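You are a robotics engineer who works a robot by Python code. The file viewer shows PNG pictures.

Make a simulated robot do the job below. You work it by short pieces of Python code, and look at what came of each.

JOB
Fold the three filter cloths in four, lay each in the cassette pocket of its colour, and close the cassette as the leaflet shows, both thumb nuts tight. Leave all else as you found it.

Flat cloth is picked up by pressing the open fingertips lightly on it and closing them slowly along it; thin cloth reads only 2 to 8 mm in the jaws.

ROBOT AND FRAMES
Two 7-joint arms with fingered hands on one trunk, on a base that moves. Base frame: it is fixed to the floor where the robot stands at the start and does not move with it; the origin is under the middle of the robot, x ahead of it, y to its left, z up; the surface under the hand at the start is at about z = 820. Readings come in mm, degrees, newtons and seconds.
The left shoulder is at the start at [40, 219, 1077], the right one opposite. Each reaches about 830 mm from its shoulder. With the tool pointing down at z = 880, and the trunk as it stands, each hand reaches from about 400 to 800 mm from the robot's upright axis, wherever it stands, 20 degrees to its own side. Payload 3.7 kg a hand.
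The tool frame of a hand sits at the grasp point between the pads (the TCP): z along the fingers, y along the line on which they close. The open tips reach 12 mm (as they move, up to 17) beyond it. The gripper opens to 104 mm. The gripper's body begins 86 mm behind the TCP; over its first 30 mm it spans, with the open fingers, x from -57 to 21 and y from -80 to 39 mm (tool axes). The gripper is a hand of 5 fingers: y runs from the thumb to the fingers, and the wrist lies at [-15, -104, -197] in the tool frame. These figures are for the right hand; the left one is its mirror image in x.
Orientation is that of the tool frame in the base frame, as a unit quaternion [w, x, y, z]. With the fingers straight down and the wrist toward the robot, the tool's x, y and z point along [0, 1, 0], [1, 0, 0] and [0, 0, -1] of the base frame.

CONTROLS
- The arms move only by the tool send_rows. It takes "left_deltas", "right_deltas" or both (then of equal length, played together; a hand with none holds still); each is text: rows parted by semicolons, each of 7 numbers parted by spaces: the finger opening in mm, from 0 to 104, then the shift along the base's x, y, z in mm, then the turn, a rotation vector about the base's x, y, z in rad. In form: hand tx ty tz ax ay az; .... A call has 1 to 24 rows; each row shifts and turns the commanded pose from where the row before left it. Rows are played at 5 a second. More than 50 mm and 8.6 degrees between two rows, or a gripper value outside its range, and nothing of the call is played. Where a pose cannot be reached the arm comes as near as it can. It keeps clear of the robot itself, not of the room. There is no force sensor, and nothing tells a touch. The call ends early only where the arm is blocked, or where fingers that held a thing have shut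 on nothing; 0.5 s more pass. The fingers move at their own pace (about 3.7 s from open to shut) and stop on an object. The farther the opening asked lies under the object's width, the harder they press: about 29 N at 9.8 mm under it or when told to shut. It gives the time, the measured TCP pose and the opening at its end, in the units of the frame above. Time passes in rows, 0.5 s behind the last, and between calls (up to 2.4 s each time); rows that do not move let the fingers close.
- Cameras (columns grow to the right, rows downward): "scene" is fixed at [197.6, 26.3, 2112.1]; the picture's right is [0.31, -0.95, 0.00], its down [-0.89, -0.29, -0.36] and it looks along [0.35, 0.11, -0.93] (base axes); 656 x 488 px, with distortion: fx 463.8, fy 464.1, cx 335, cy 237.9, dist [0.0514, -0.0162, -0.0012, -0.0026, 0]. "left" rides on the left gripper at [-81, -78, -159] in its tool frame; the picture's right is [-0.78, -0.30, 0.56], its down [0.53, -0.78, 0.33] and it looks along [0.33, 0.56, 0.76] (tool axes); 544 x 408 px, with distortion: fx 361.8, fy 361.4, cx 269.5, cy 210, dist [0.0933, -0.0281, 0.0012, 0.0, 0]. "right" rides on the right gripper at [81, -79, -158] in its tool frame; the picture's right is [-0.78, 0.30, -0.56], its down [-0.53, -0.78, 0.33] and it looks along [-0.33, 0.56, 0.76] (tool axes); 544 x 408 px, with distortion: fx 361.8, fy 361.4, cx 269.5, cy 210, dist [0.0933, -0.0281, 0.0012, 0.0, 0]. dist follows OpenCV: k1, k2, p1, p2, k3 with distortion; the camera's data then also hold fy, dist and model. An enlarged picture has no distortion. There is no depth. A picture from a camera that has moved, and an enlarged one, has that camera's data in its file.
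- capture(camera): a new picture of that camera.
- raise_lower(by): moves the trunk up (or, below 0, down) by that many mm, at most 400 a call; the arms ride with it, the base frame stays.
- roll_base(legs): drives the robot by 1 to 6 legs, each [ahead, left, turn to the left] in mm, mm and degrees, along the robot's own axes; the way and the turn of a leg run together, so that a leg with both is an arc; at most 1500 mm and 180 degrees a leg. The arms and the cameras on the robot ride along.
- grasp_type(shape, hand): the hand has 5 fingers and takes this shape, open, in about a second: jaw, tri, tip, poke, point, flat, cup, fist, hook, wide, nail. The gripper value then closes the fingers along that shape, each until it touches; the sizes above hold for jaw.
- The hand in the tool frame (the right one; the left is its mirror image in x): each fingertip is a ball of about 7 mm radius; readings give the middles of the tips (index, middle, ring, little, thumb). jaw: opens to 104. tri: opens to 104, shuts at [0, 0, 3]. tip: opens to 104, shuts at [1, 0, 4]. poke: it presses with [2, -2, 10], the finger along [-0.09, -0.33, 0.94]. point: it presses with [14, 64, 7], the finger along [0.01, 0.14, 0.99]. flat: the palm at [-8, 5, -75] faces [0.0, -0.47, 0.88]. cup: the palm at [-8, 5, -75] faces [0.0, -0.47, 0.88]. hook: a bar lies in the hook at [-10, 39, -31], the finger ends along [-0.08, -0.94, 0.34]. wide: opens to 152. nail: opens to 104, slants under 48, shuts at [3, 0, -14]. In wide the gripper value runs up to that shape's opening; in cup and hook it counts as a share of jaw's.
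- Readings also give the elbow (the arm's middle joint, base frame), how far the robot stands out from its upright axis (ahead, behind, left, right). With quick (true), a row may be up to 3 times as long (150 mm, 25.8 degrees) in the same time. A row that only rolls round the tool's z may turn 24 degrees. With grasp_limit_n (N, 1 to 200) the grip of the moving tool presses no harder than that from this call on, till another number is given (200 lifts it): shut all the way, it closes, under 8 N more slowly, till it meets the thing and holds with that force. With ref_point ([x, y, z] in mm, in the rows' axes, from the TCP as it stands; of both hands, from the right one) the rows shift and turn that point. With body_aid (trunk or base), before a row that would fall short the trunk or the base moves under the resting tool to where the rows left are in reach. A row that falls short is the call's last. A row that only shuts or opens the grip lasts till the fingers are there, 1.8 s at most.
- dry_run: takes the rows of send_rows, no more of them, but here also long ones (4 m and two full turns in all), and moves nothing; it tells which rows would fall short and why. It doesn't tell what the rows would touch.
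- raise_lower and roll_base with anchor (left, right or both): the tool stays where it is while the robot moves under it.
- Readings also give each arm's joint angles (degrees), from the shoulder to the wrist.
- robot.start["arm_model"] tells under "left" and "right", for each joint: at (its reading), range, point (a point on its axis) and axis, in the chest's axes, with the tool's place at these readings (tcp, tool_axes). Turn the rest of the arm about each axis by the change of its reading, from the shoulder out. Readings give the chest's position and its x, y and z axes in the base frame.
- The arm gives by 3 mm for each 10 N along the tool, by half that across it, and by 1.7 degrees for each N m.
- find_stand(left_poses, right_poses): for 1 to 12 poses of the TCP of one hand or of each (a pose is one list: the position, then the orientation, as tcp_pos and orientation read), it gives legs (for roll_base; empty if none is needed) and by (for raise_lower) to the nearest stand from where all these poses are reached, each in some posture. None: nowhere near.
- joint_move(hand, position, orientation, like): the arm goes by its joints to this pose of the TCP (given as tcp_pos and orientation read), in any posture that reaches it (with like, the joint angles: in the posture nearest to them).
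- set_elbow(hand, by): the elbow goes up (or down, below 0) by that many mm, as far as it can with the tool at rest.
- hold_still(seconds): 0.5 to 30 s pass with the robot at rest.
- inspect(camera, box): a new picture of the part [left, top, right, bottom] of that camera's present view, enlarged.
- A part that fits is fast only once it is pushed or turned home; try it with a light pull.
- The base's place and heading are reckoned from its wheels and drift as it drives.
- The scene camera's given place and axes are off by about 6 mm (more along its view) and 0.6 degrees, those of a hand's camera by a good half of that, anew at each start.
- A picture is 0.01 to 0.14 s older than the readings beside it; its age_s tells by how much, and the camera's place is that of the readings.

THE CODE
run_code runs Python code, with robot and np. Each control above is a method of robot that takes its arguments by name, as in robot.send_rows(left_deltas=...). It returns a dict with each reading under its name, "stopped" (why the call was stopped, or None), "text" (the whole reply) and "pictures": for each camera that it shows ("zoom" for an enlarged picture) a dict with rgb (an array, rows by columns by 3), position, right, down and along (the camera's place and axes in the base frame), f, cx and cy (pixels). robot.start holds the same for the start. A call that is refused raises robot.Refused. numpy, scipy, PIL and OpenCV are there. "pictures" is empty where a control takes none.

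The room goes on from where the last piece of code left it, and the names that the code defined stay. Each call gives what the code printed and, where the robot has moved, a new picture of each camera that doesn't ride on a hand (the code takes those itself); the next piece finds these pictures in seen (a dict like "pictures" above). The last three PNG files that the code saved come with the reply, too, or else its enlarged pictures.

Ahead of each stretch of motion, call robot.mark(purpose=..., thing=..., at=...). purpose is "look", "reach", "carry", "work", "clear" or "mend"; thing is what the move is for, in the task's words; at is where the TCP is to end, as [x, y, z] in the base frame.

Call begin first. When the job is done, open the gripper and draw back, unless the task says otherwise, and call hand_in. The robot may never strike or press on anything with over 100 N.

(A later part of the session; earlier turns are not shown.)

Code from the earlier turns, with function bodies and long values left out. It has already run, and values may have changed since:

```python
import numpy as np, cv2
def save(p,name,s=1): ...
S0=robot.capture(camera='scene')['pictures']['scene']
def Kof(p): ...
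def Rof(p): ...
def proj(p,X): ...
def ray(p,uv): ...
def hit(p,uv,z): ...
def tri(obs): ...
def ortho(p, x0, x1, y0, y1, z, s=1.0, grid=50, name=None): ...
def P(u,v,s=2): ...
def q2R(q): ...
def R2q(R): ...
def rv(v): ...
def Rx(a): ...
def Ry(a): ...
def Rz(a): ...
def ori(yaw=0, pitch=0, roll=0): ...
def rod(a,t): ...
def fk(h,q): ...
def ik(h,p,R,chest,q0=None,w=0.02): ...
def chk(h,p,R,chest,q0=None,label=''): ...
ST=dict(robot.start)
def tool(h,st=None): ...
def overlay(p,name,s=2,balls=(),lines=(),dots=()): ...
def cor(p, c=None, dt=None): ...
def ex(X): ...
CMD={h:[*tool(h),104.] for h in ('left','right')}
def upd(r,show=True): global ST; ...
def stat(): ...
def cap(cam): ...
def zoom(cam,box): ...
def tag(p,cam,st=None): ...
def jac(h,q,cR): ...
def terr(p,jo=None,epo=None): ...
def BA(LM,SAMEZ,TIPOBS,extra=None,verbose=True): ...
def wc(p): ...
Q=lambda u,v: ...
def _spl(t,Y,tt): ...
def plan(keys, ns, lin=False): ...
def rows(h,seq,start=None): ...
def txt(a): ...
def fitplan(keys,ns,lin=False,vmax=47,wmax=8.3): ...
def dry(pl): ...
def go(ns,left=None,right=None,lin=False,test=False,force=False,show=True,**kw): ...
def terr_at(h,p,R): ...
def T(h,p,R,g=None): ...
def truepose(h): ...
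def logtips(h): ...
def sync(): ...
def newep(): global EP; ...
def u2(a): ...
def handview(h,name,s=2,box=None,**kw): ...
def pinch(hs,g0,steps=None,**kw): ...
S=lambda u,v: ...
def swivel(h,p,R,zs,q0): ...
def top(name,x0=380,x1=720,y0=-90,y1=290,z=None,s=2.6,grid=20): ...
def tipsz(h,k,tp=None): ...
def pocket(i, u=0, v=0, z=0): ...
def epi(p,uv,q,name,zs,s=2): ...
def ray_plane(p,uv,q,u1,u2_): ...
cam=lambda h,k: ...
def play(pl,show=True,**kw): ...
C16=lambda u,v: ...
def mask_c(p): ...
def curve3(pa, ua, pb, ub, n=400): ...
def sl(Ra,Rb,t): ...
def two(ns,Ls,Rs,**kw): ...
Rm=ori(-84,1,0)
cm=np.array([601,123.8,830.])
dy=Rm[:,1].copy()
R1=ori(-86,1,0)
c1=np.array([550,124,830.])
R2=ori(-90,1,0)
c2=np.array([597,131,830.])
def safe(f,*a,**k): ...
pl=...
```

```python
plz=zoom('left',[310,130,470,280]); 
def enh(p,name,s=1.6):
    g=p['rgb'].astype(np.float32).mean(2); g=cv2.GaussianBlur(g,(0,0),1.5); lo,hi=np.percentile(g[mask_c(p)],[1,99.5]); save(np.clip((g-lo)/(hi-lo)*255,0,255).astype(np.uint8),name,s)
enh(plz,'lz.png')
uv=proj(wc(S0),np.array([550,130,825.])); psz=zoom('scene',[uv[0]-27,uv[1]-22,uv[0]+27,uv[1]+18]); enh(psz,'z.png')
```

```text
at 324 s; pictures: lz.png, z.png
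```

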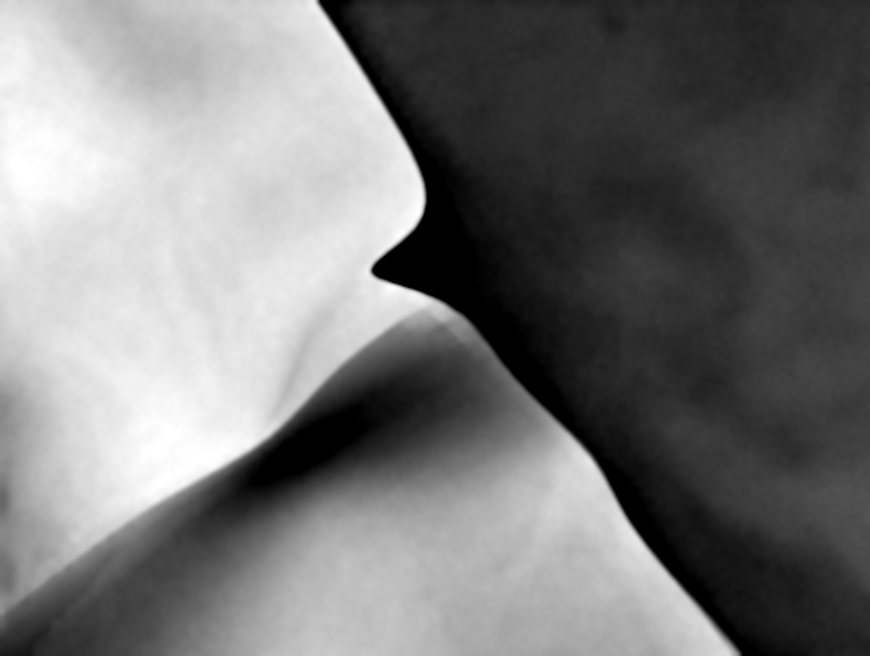

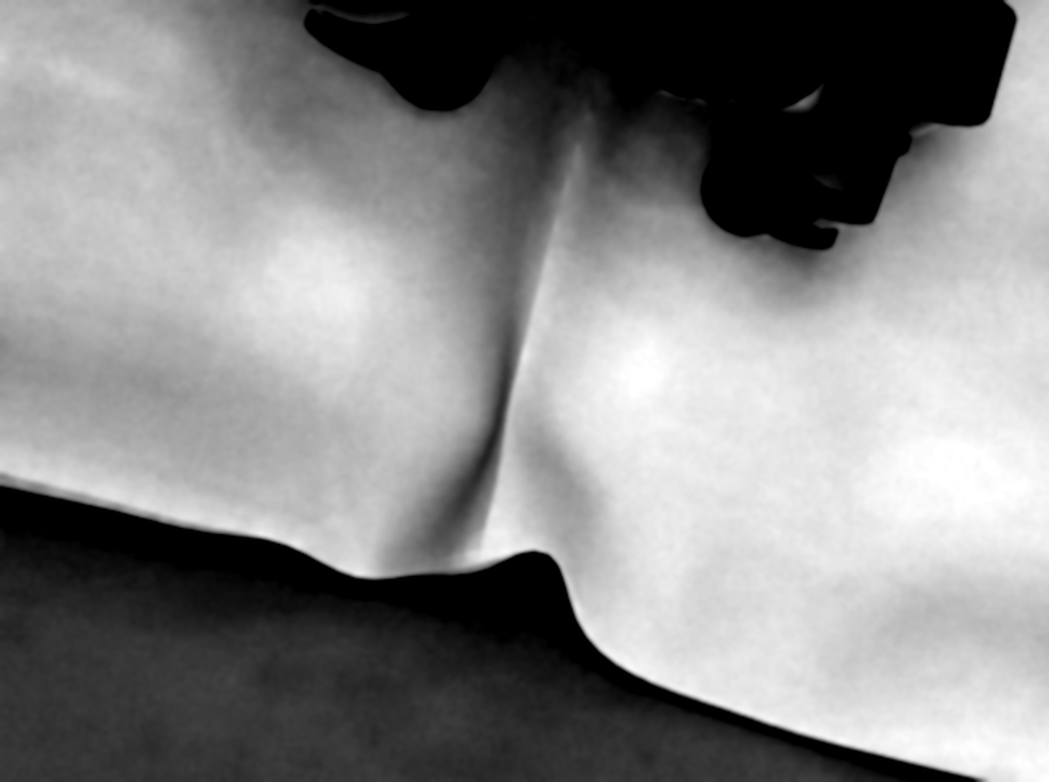

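```python
a_,b_=wc(plz),wc(psz)
prs=[((422,180),(640,680)),((418,225),(590,635)),((372,271),(545,552)),((432,299),(480,568)),((470,322),(430,575)),((590,450),(360,577)),((630,525),(280,542)),((270,435),(512,400))]
for a,b in prs: print(a,b,tri([(a_,S(*a)),(b_,S(*b))]))
[print(x) for x in curve3(a_,[S(*u) for u in [(410,320),(340,372),(270,435),(150,508),(20,605)]],b_,[S(*u) for u in [(480,560),(497,470),(512,400),(535,300),(560,200),(580,130)]])]
```

```text
(422, 180) (640, 680) (array([517.8, 102. , 823.5]), array([0.5, 0.5]))
(418, 225) (590, 635) (array([520.7, 110.7, 829.3]), array([0.4, 0.4]))
(372, 271) (545, 552) (array([527. , 119.9, 841.9]), array([0.7, 0.7]))
(432, 299) (480, 568) (array([522.3, 127.9, 843.4]), array([0.2, 0.2]))
(470, 322) (430, 575) (array([519.3, 134.1, 845.7]), array([1., 1.]))
(590, 450) (360, 577) (array([518.4, 145.7, 830.4]), array([0.5, 0.5]))
(630, 525) (280, 542) (array([518.3, 157.6, 838.2]), array([0., 0.]))
(270, 435) (512, 400) (array([546.1, 131.4, 843.6]), array([1.6, 1.6]))
(array([525.4, 128.6, 843.3]), array([0.1, 0.1]))
(array([534.5, 129.8, 843.8]), array([0., 0.]))
(array([544.8, 131. , 842.1]), array([0.1, 0.1]))
(array([560.1, 132.3, 844.7]), array([0., 0.]))
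(array([579.7, 133.8, 843.8]), array([0., 0.]))
at 324 s; pictures: none, as the robot has not moved
```

```python
c2=np.array([596,127,830.])
go([2],left=[T('left',c2,R2,36)],lin=True,show=False)
pinch(['left'],36,grasp_limit_n=7); logtips('left')
robot.mark(purpose='work',thing='cream filter cloth: second fold',at=[596,127,900])
safe(go,[5],left=[T('left',[596,127,890],R2,0)]); logtips('left')
pl_=handview('left','l.png')
pt=top('t.png',480,720,-50,290,s=3)
```

```text
left [598.9 128.7 831.4] err [ 0.2 -0.6  1.4] [-0.  -0.2  0.1] w 21.7 q [70, 15, -68, 58, 95, -69, -56]
right [ 579.7 -131.   950.5] err [-0.3 -1.   0.5] [-0.2  0.  -0.3] w 32.2 q [95, 66, -96, 103, 82, -45, 36]
t 327.2 chest [38.1, 125.6, 1126.9] base [35.8, 128.1, -0.3]
left jaw 21.7 [[-6.4, 14.5, 1.4], [11.1, 16.1, 3.7], [28.2, 12.9, 0.1], [43.0, 15.7, -12.9], [-1.5, -9.9, -0.2]]
STOPPED: stopped in row 5 (left hand): the held thing left the tool; the commanded pose is now the measured one
MSG ['stopped in row 5 (left hand): the held thing left the tool; the commanded pose is now the measured one']
left [598.4 128.9 888.4] err [0. 0. 0.] [0. 0. 0.] w 1.9 q [75, 16, -68, 61, 97, -73, -51]
right [ 579.7 -131.   950.5] err [-0.3 -1.   0.5] [-0.2  0.  -0.3] w 32.2 q [95, 66, -96, 103, 82, -45, 36]
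t 328.5 chest [38.3, 125.7, 1126.9] base [35.8, 128.1, -0.3]
EXC stopped or short, off 1.7
left jaw 1.9 [[-6.8, 9.0, 4.0], [10.8, 6.8, 4.4], [27.6, 3.4, 0.1], [42.9, 5.6, -11.9], [0.2, -7.8, 3.4]]
at 328 s; pictures: scene, l.png, t.png
```

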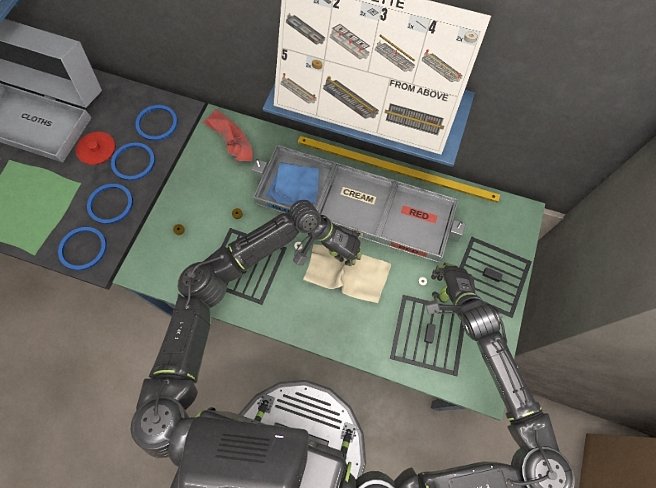

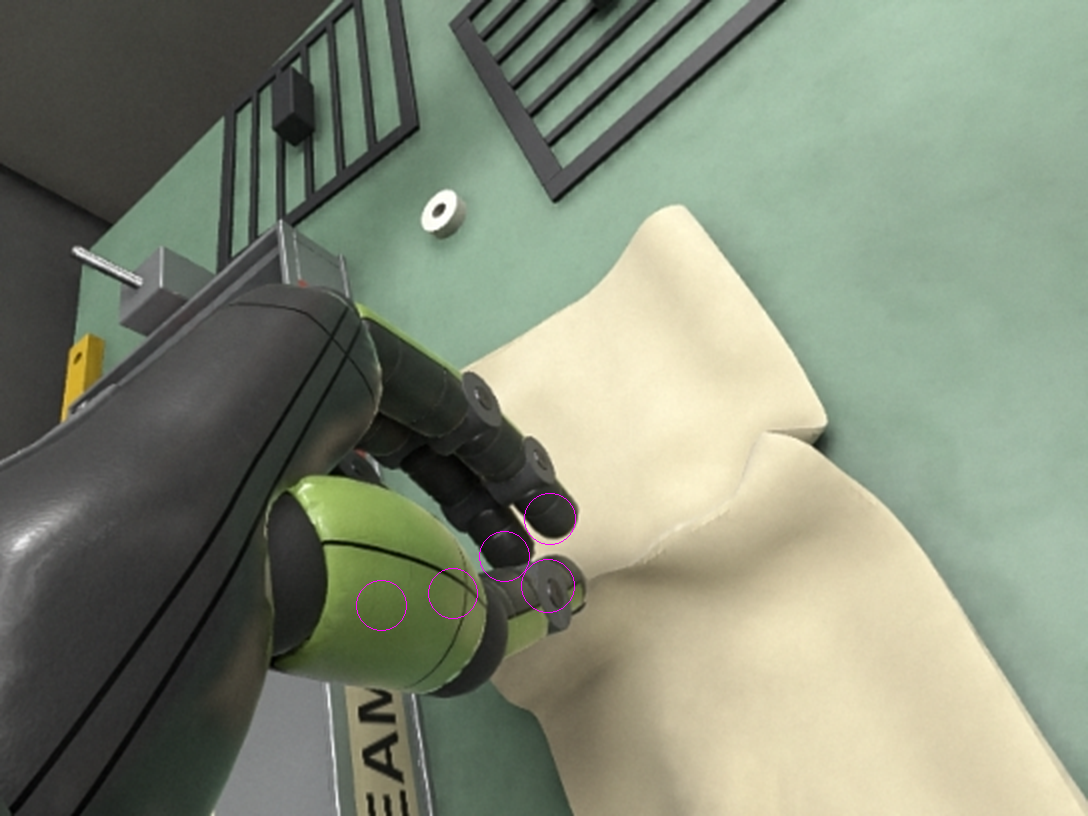

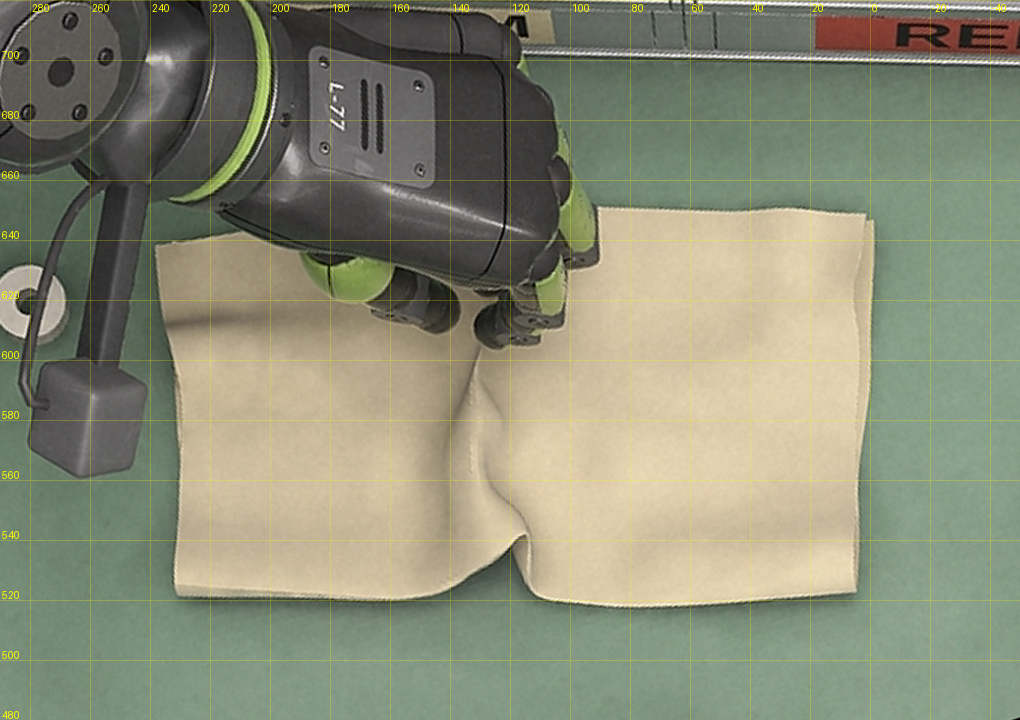

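```python
robot.mark(purpose='mend',thing='middle of the half-folded cream cloth',at=[593,119,831])
CMD['left'][2]=2.
R2=ori(-88,1,0); c2=np.array([593,119,830.5])
pl={'left':[T('left',[596,126,888],R2,20.),T('left',[595,124,886],R2,36.),T('left',[594,122,880],R2,42.),T('left',[594,121,872],R2,42.),T('left',[593,120,862],R2,42.),T('left',[593,119,850],R2,42.),T('left',[593,119,838],R2,42.),T('left',c2,R2,42.)]}
play(pl,show=False); print(ST['left_grip_width'])
def pinch2(h,c,R,g0,ups=(0.7,1.4,2.1,2.8,3.6,4.5,6)):
    st=[float(g) for g in np.arange(g0-4,15,-4)]
    pl={h:[T(h,c,R,g) for g in st]+[T(h,np.array(c,float)+[0,0,u],R,max(0.,12.-4*i)) for i,u in enumerate(ups)]}
    r=play(pl,grasp_limit_n=7); logtips(h); return r
safe(pinch2,'left',c2,R2,42)
pl_=handview('left','l.png')
pt=top('t.png',480,720,-50,290,s=3)
```

```text
41.5
left [595.6 121.3 836.8] err [-0.2  0.   0.3] [ 0.2 -0.   0. ] w 10.8 q [70, 15, -69, 60, 94, -68, -52]
right [ 579.6 -131.   950.5] err [-0.4 -1.   0.5] [-0.2  0.  -0.3] w 32.2 q [95, 66, -96, 103, 82, -45, 36]
t 333.8 chest [38.3, 125.8, 1127.0] base [35.8, 128.1, -0.3]
left jaw 10.8 [[-6.0, 9.8, 2.7], [11.4, 12.2, 3.2], [27.6, 8.6, 1.3], [43.2, 10.1, -11.5], [-0.5, -7.2, 0.9]]
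at 334 s; pictures: scene, l.png, t.png
```

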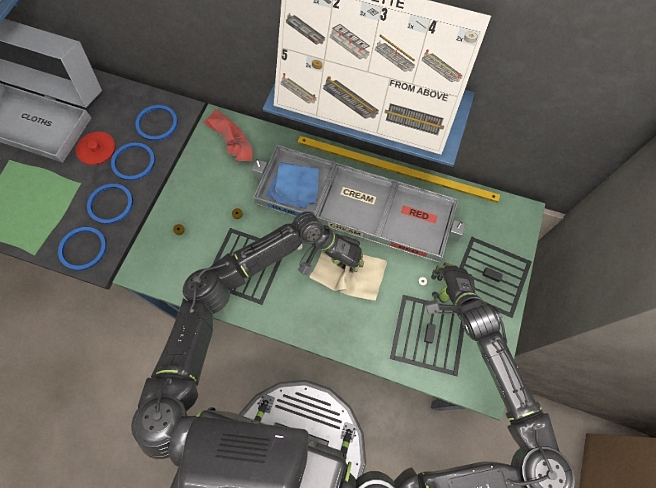

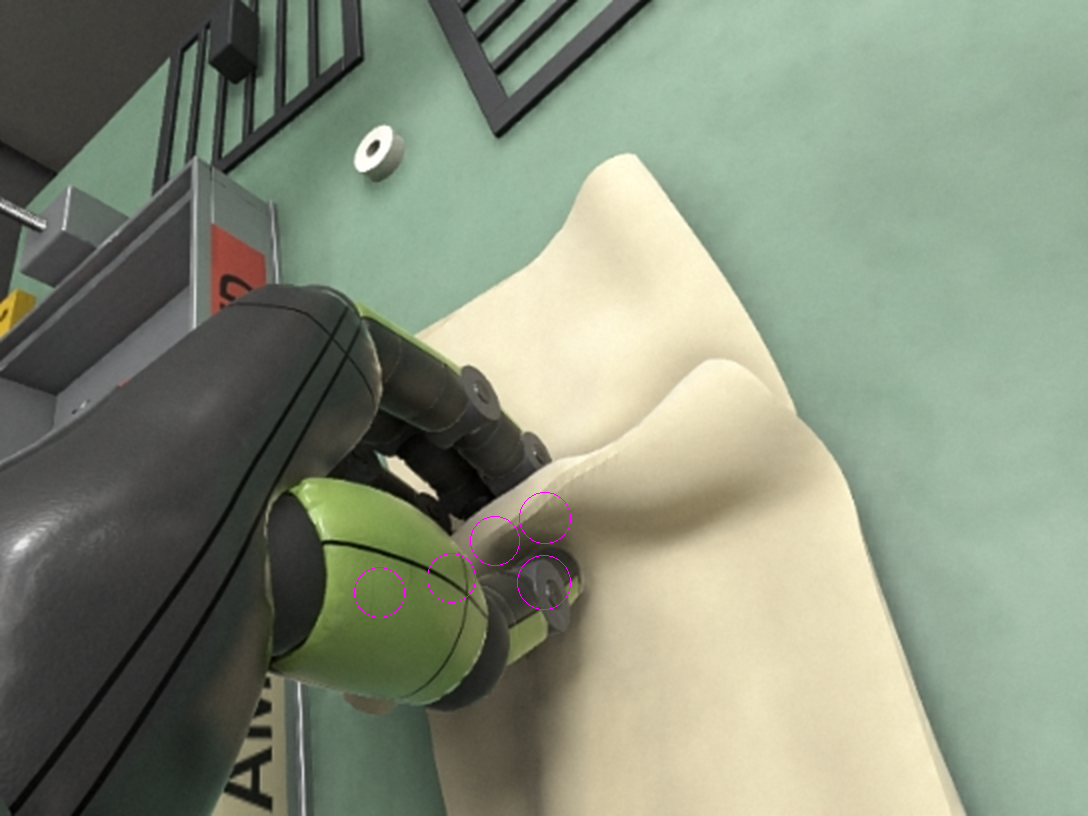

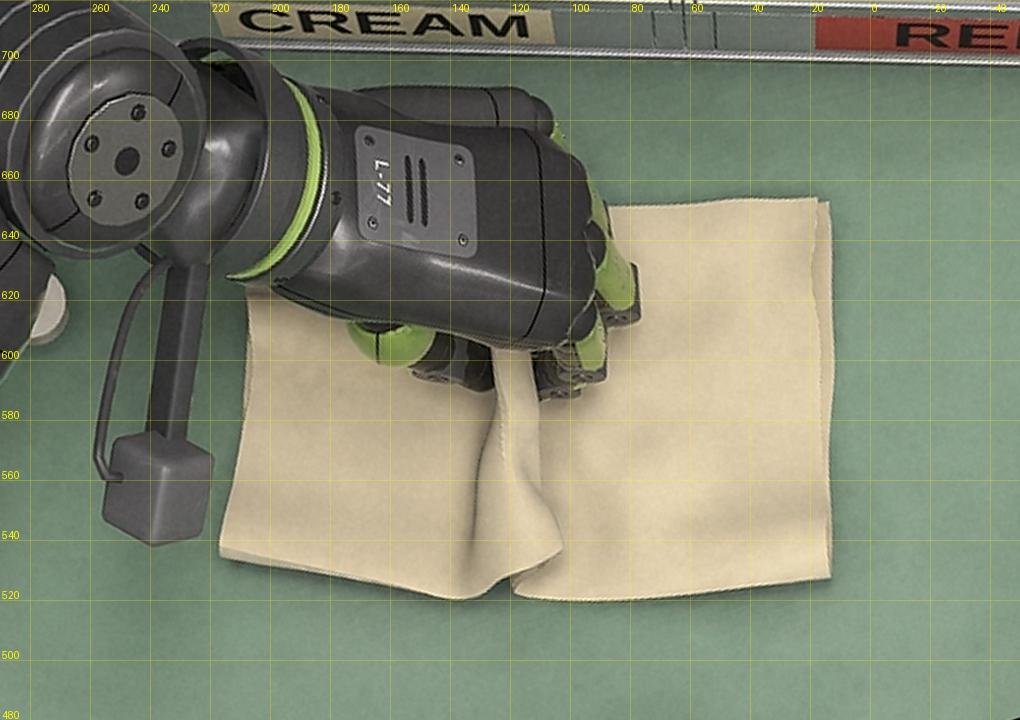

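```python
for ch in ([180,128,1126],[200,128,1126],[200,80,1126],[200,128,1090]):
    chk('left',pocket(1,28,0,856).round(0),ori(-1.3,-12,0),ch,[69,28,-78,97,30,-85,82],str(ch))
robot.mark(purpose='work',thing='cream filter cloth: second fold',at=[570,150,955])
safe(go,[3,5,9],left=[T('left',c2+[0,0,24],R2,0),T('left',[590,122,925],ori(-80,0,0),0),T('left',[560,150,958],ori(-1.3,-3,0),0)]); logtips('left')
pl_=handview('left','l.png'); pr=handview('right','r.png')
psz=zoom('scene',[280,215,380,300]); save(psz,'z.png',1.6)
```

```text
[180, 128, 1126] left [829. 156. 856.] err 0.0 q [ 81.   4. -81.  45.  61. -70.  42.] marg 27 j2 elb [ 533.  347. 1078.]
[200, 128, 1126] left [829. 156. 856.] err 0.0 q [ 81.   8. -83.  55.  61. -72.  48.] marg 31 j2 elb [ 552.  370. 1078.]
[200, 80, 1126] left [829. 156. 856.] err 0.0 q [ 80.  16. -82.  61.  62. -72.  46.] marg 39 j2 elb [ 545.  363. 1076.]
[200, 128, 1090] left [829. 156. 856.] err 0.0 q [ 85.   9. -84.  56.  65. -74.  48.] marg 32 j2 elb [ 554.  373. 1066.]
left [562.6 151.2 959. ] err [-0.2 -0.2  0.1] [ 0.2  0.1 -0.3] w 9.6 q [86, 22, -78, 98, 54, -91, 71]
right [ 579.6 -130.8  950.5] err [-0.4 -0.8  0.5] [-0.2  0.  -0.3] w 32.2 q [95, 66, -96, 103, 82, -45, 36]
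t 338.7 chest [38.3, 125.8, 1125.9] base [35.8, 128.1, -0.3]
left jaw 9.6 [[-6.0, 9.8, 2.7], [11.1, 10.0, 4.1], [27.2, 6.6, -0.1], [42.9, 9.0, -12.2], [-0.2, -7.1, 1.4]]
at 340 s; pictures: scene, l.png, r.png, z.png
```

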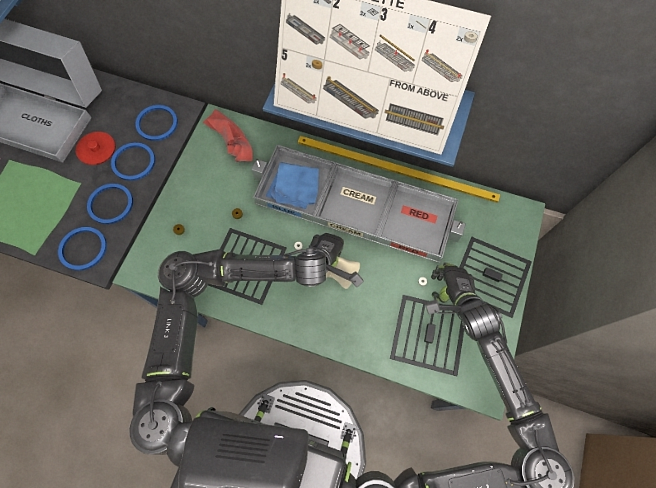

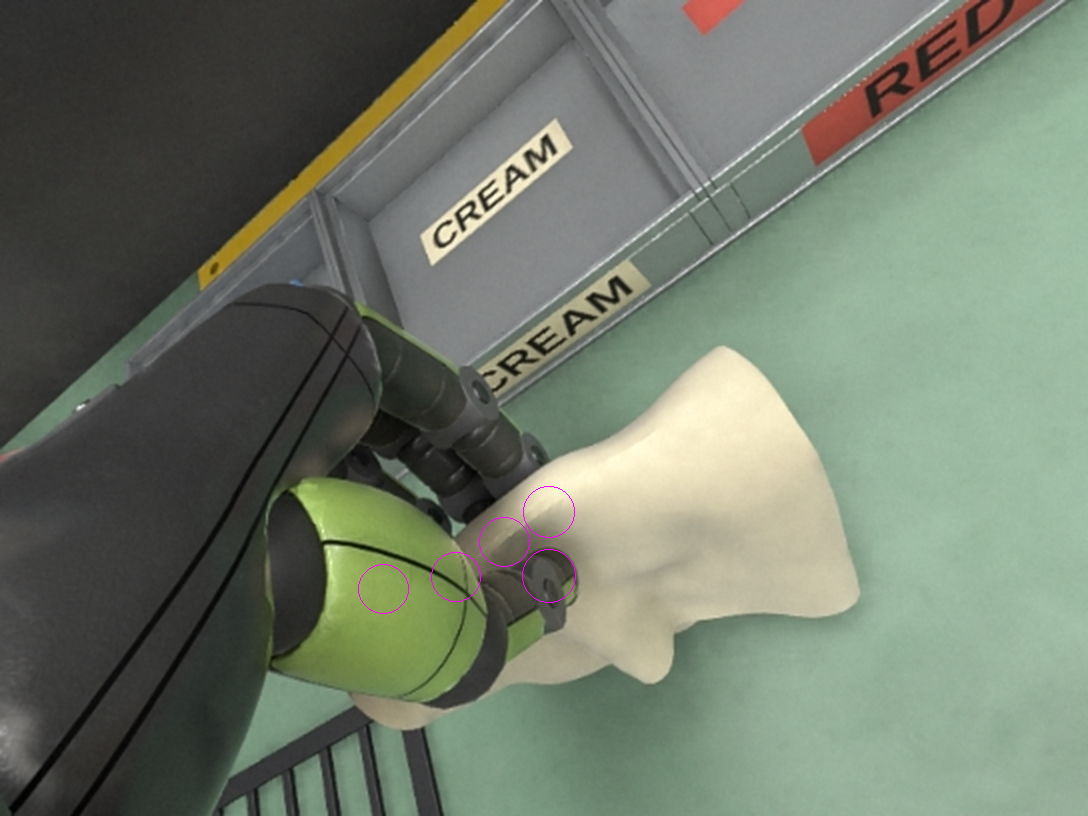

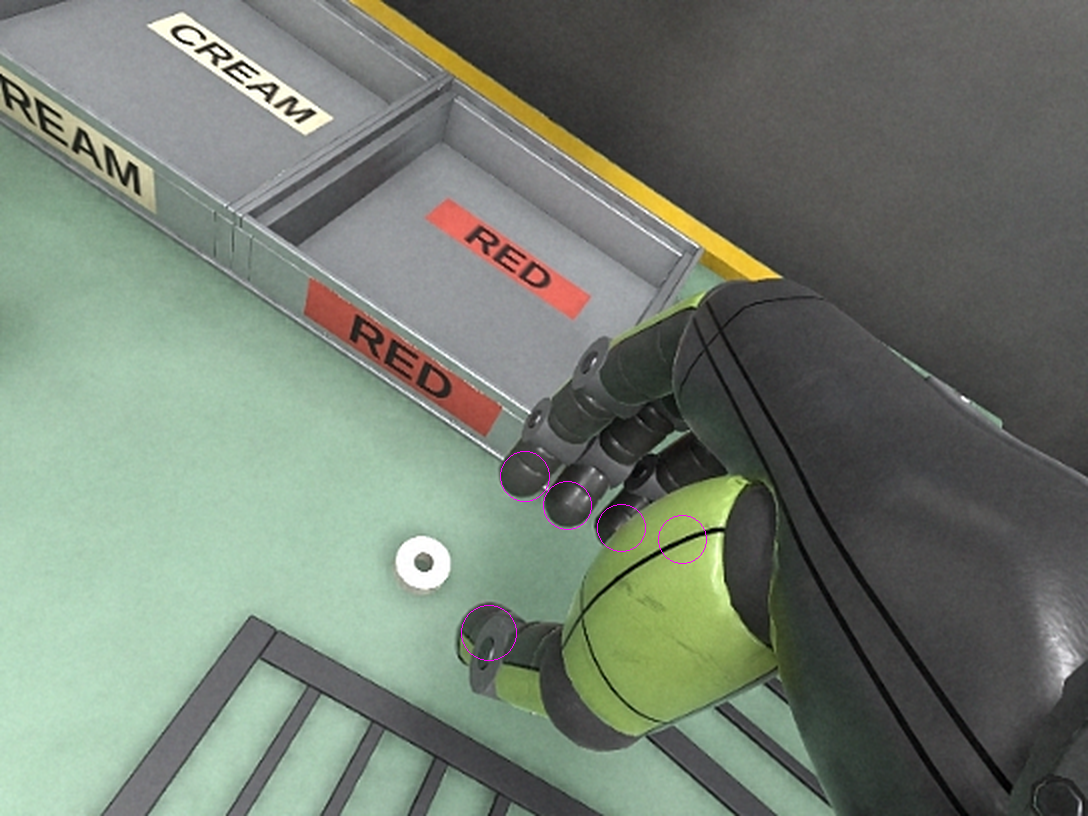

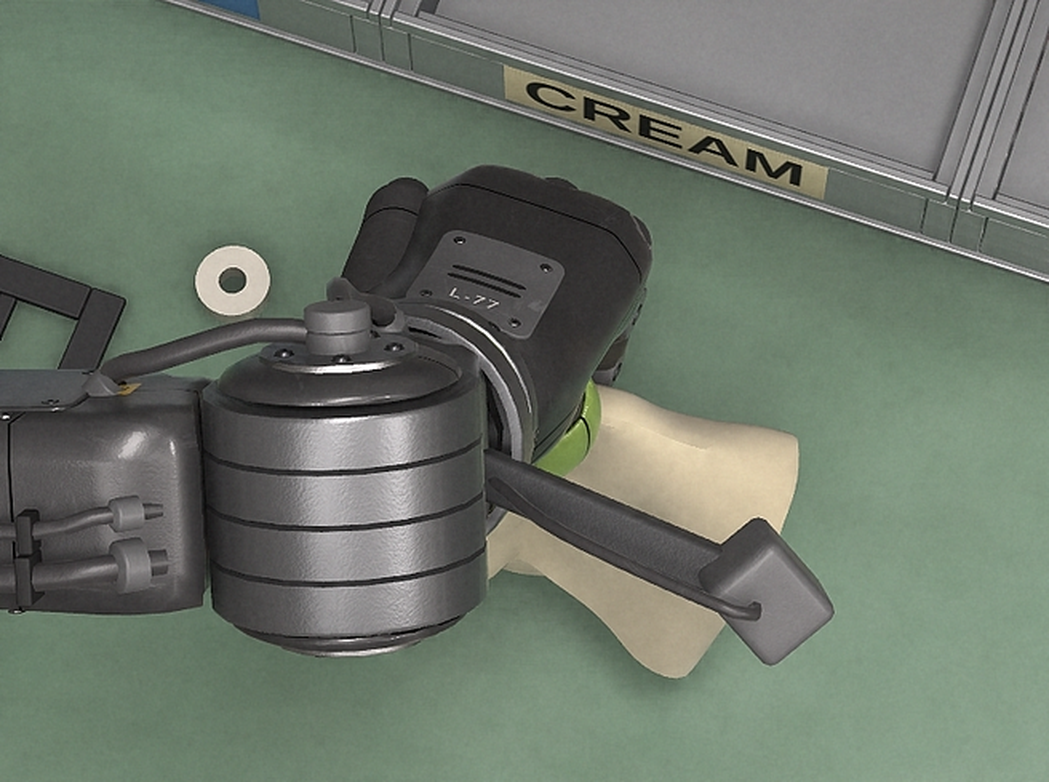

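```python
robot.mark(purpose='carry',thing='folded cream cloth to the CREAM pocket',at=pocket(1,28,-5,856).round(0).tolist())
safe(go,[4,4,4],left=[T('left',[585,151,915],ori(-1.3,-6,0),0),T('left',[625,152,880],ori(-1.3,-12,0),0),T('left',[665,152,880],ori(-1.3,-15,0),0)]); logtips('left')
pl_=handview('left','l.png')
pt=top('t.png',500,740,30,270,s=3.5)
```

```text
left [667.7 154.6 880.8] err [0.1 0.3 0.4] [ 0.  -0.2 -0.3] w 9.6 q [82, 7, -78, 52, 62, -77, 44]
right [ 579.5 -130.9  950.4] err [-0.5 -0.9  0.4] [-0.2  0.  -0.3] w 32.2 q [95, 66, -96, 103, 82, -45, 36]
t 342.7 chest [38.5, 125.3, 1126.9] base [35.8, 128.1, -0.3]
left jaw 9.6 [[-6.0, 9.8, 2.7], [11.1, 10.0, 4.1], [27.2, 6.6, -0.1], [42.9, 9.0, -12.2], [-0.2, -7.1, 1.4]]
at 343 s; pictures: scene, l.png, t.png
```

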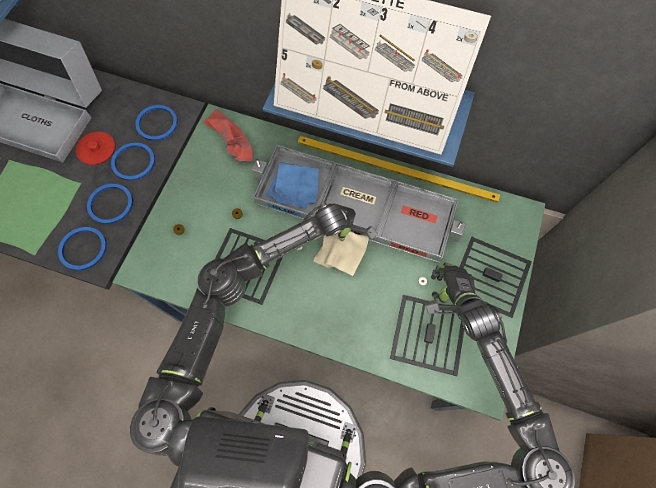

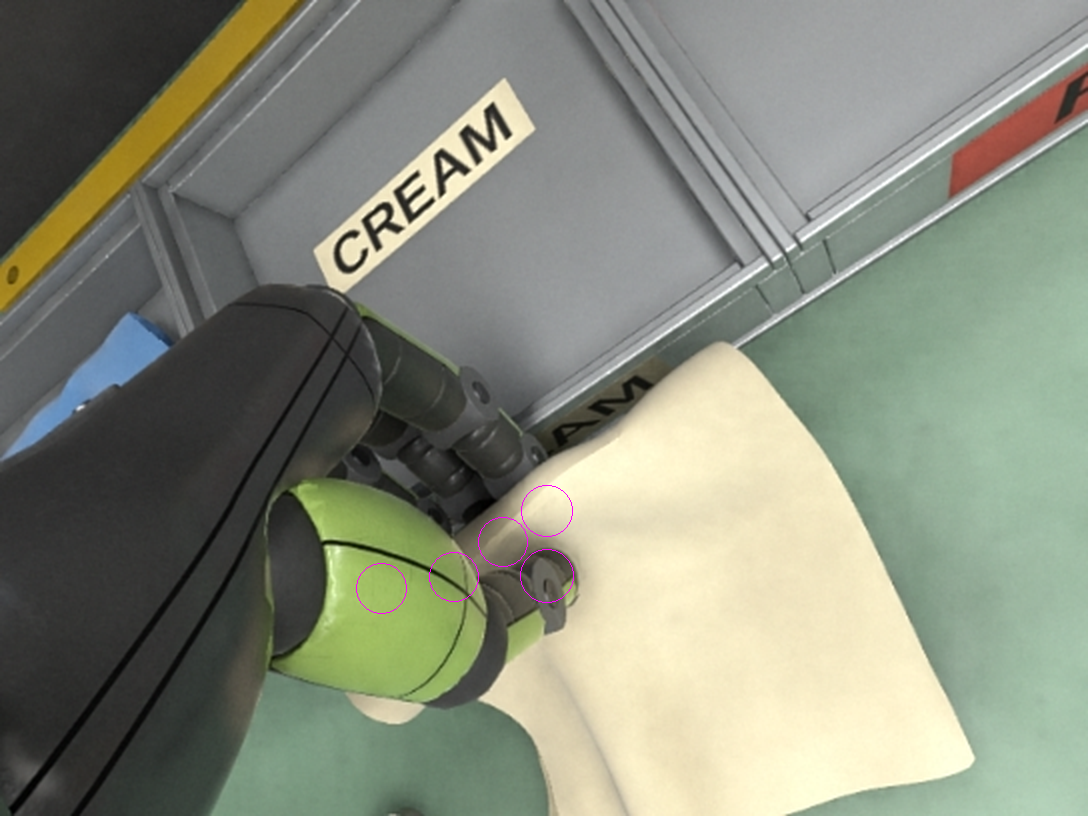

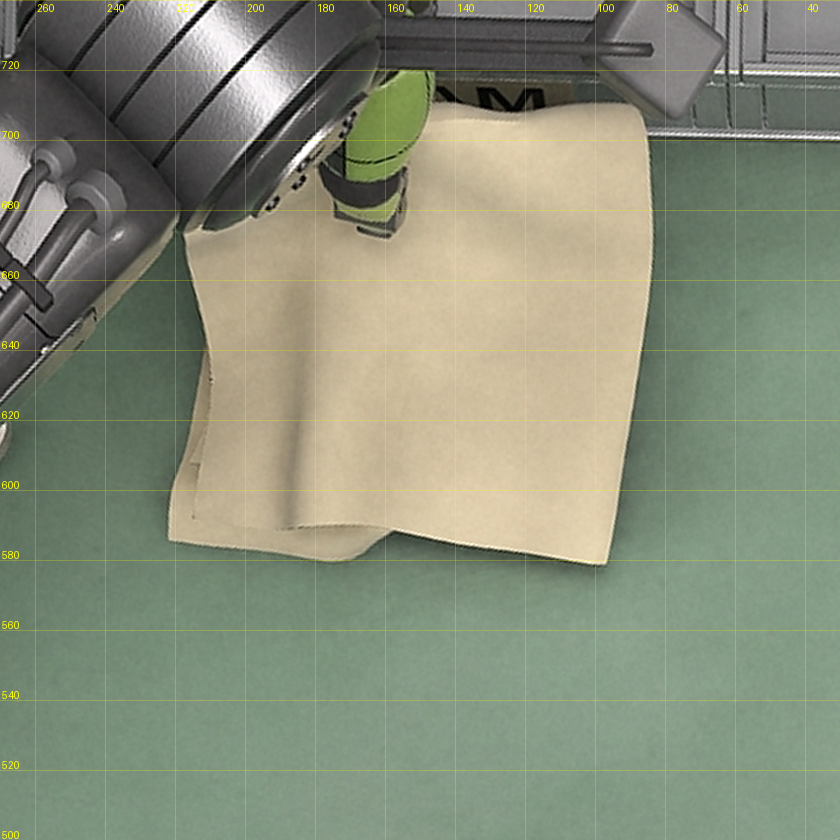

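```python
pr=handview('right','r.png')
uv=proj(wc(S0),np.array([610,140,825.])); psz=zoom('scene',[uv[0]-35,uv[1]-30,uv[0]+35,uv[1]+22]); save(psz,'z.png',1.6)
print(proj(wc(pr),np.array([600,100,825.])))
```

```text
[-16.05013641 165.81635173]
at 343 s; pictures: r.png, z.png
```

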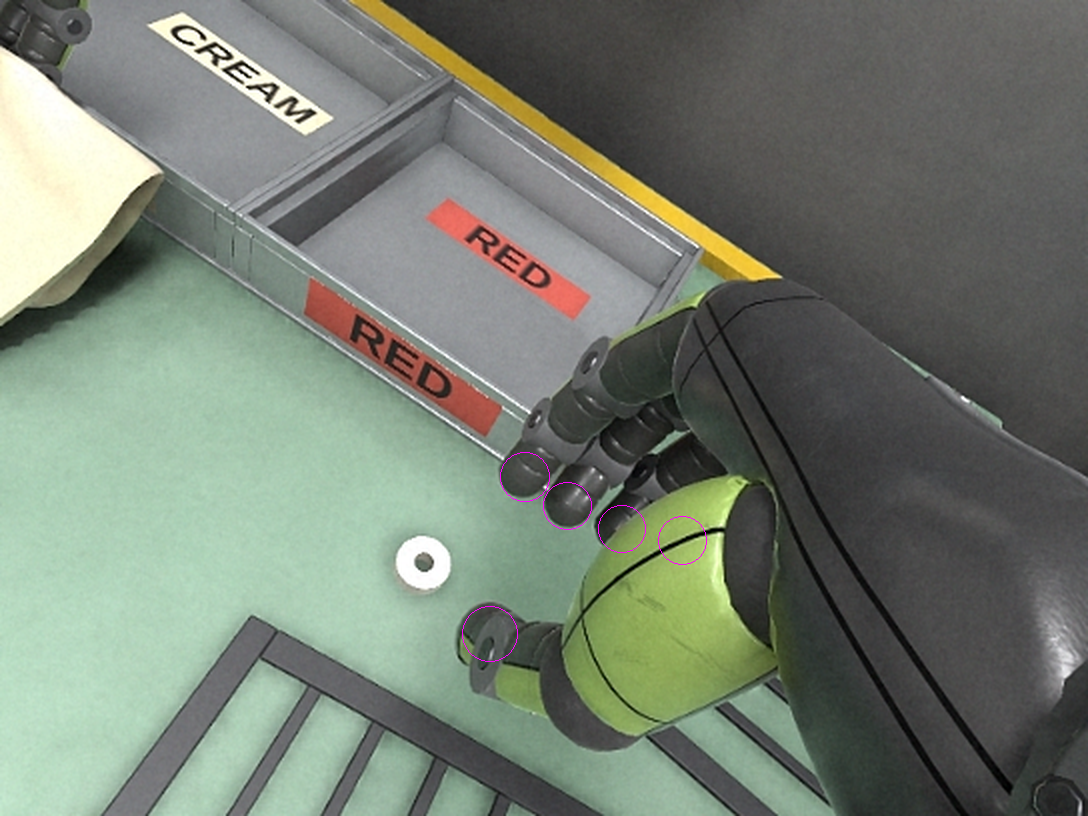

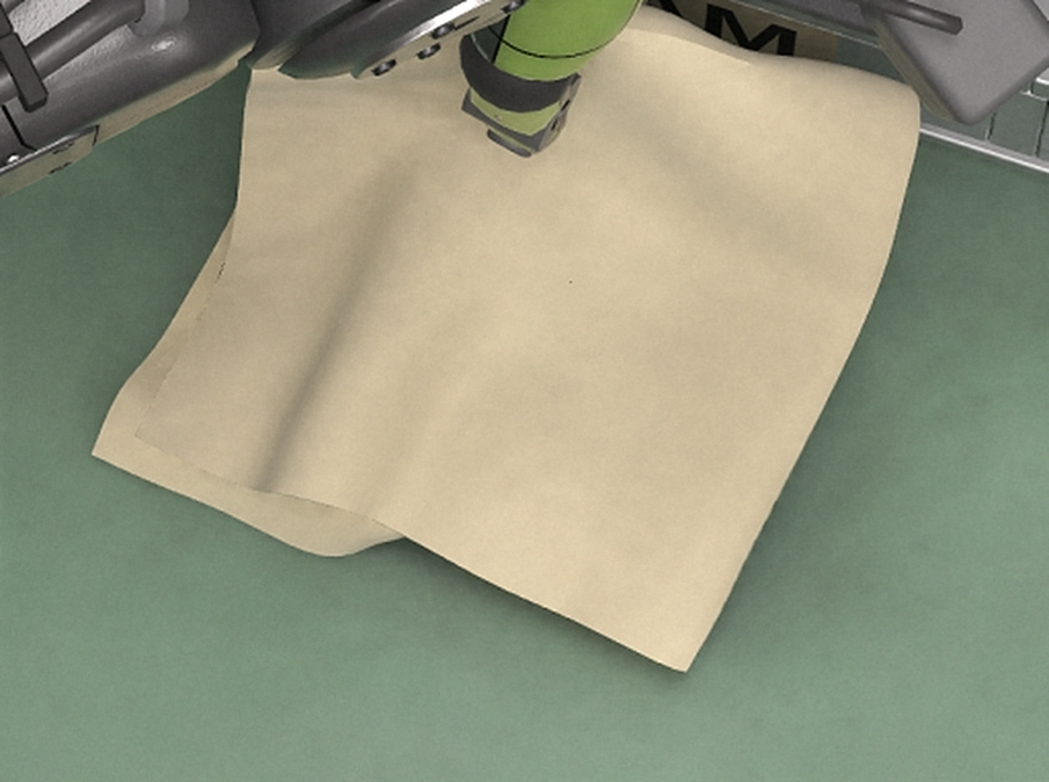

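```python
go([4],left=[T('left',[672,152,893],ori(-1.3,-15,0),0)],right=[(np.array([560,-110,945.]),ori(25,5,28),30)],show=False)
r=robot.roll_base(legs=[[80,0,0]]); upd(r,False); sync(); newep(); stat()
pr=handview('right','r.png'); pl_=handview('left','l.png')
pt=top('t.png',600,840,30,270,s=3.5)
```

```text
left [753.7 153.8 893.7] err [0. 0. 0.] [0. 0. 0.] w 9.6 q [83, 5, -77, 49, 62, -78, 42]
right [ 638.  -111.3  945.5] err [0. 0. 0.] [0. 0. 0.] w 32.2 q [86, 65, -88, 93, 117, -45, -1]
t 345.6 chest [117.7, 125.5, 1127.3] base [113.7, 125.6, -0.0]
at 346 s; pictures: scene, r.png, l.png, t.png
```

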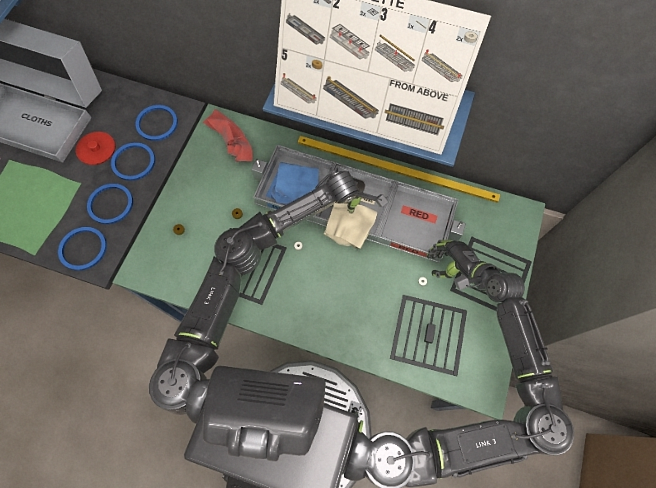

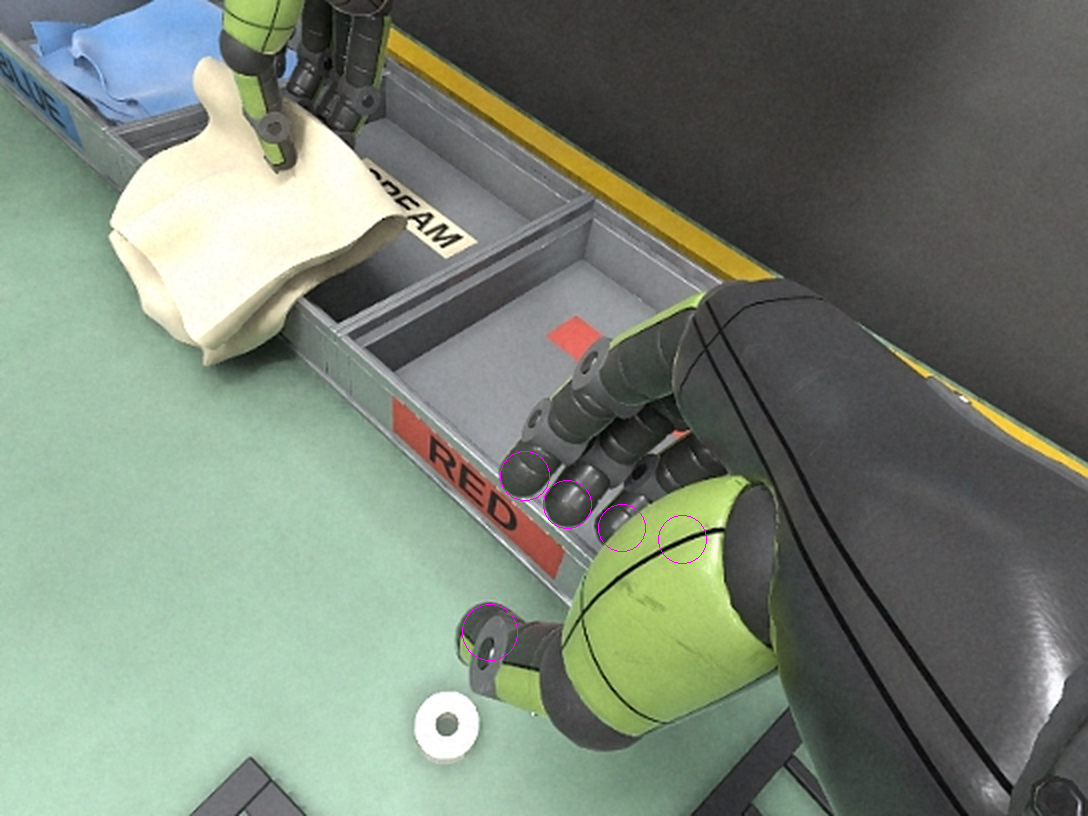

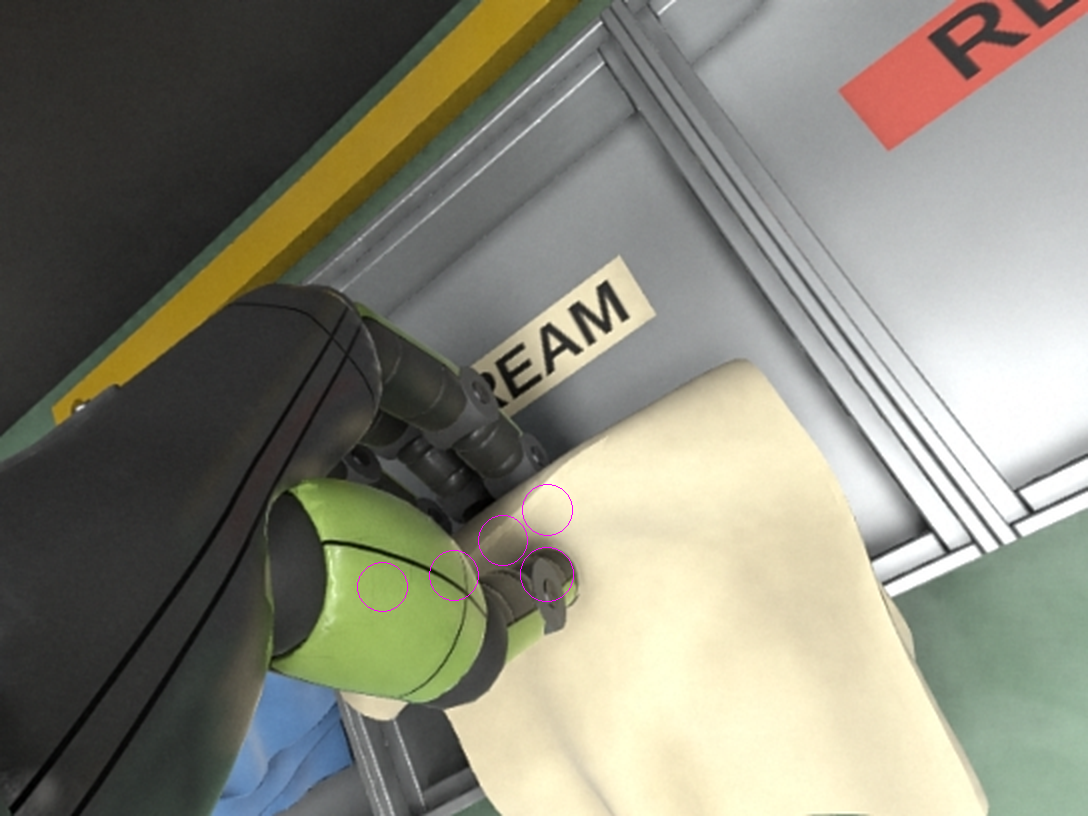

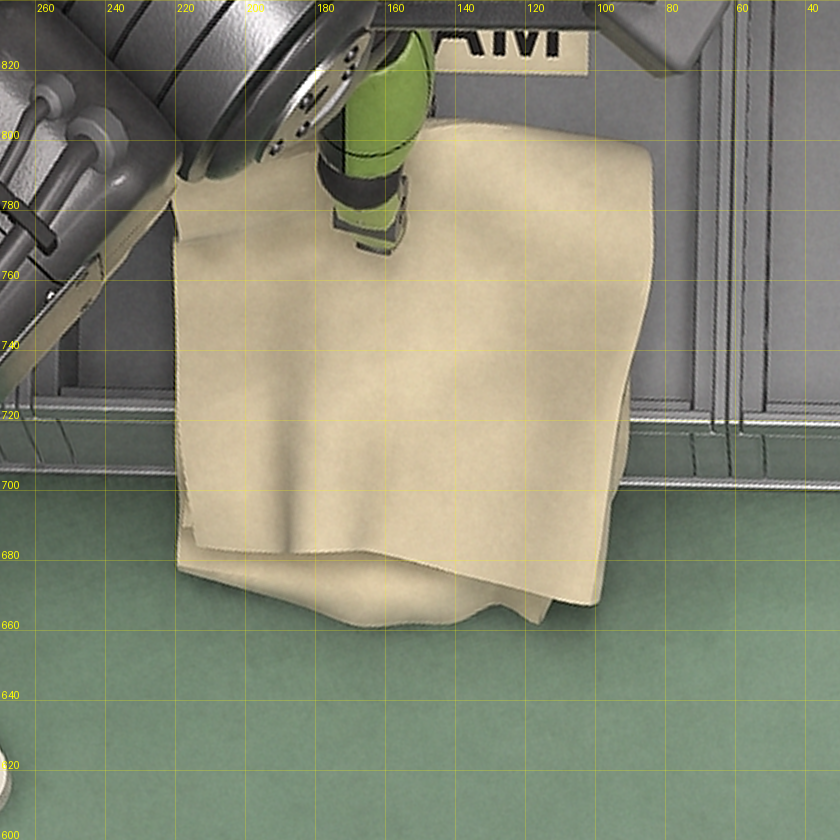

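```python
r=robot.roll_base(legs=[[72,0,0]]); upd(r,False); sync(); newep()
go([3,3],left=[T('left',pocket(1,31,3,872),ori(-1.3,-12,0),0),T('left',pocket(1,32,4,851),ori(-1.3,-8,0),0)])
pr=handview('right','r.png'); pl_=handview('left','l.png')
pt=top('t.png',680,920,40,280,z=826,s=3.5)
```

```text
left [835.3 162.4 851.4] err [-0.6 -0.5  0.1] [-0.4  0.1  0.1] w 9.6 q [78, 9, -80, 56, 54, -70, 48]
right [ 710.7 -111.   945.3] err [-0.1 -0.3  0. ] [0. 0. 0.] w 32.2 q [86, 65, -88, 93, 117, -45, -1]
t 349.0 chest [189.5, 125.4, 1127.1] base [185.0, 128.6, -0.1]
at 349 s; pictures: scene, r.png, l.png, t.png
```

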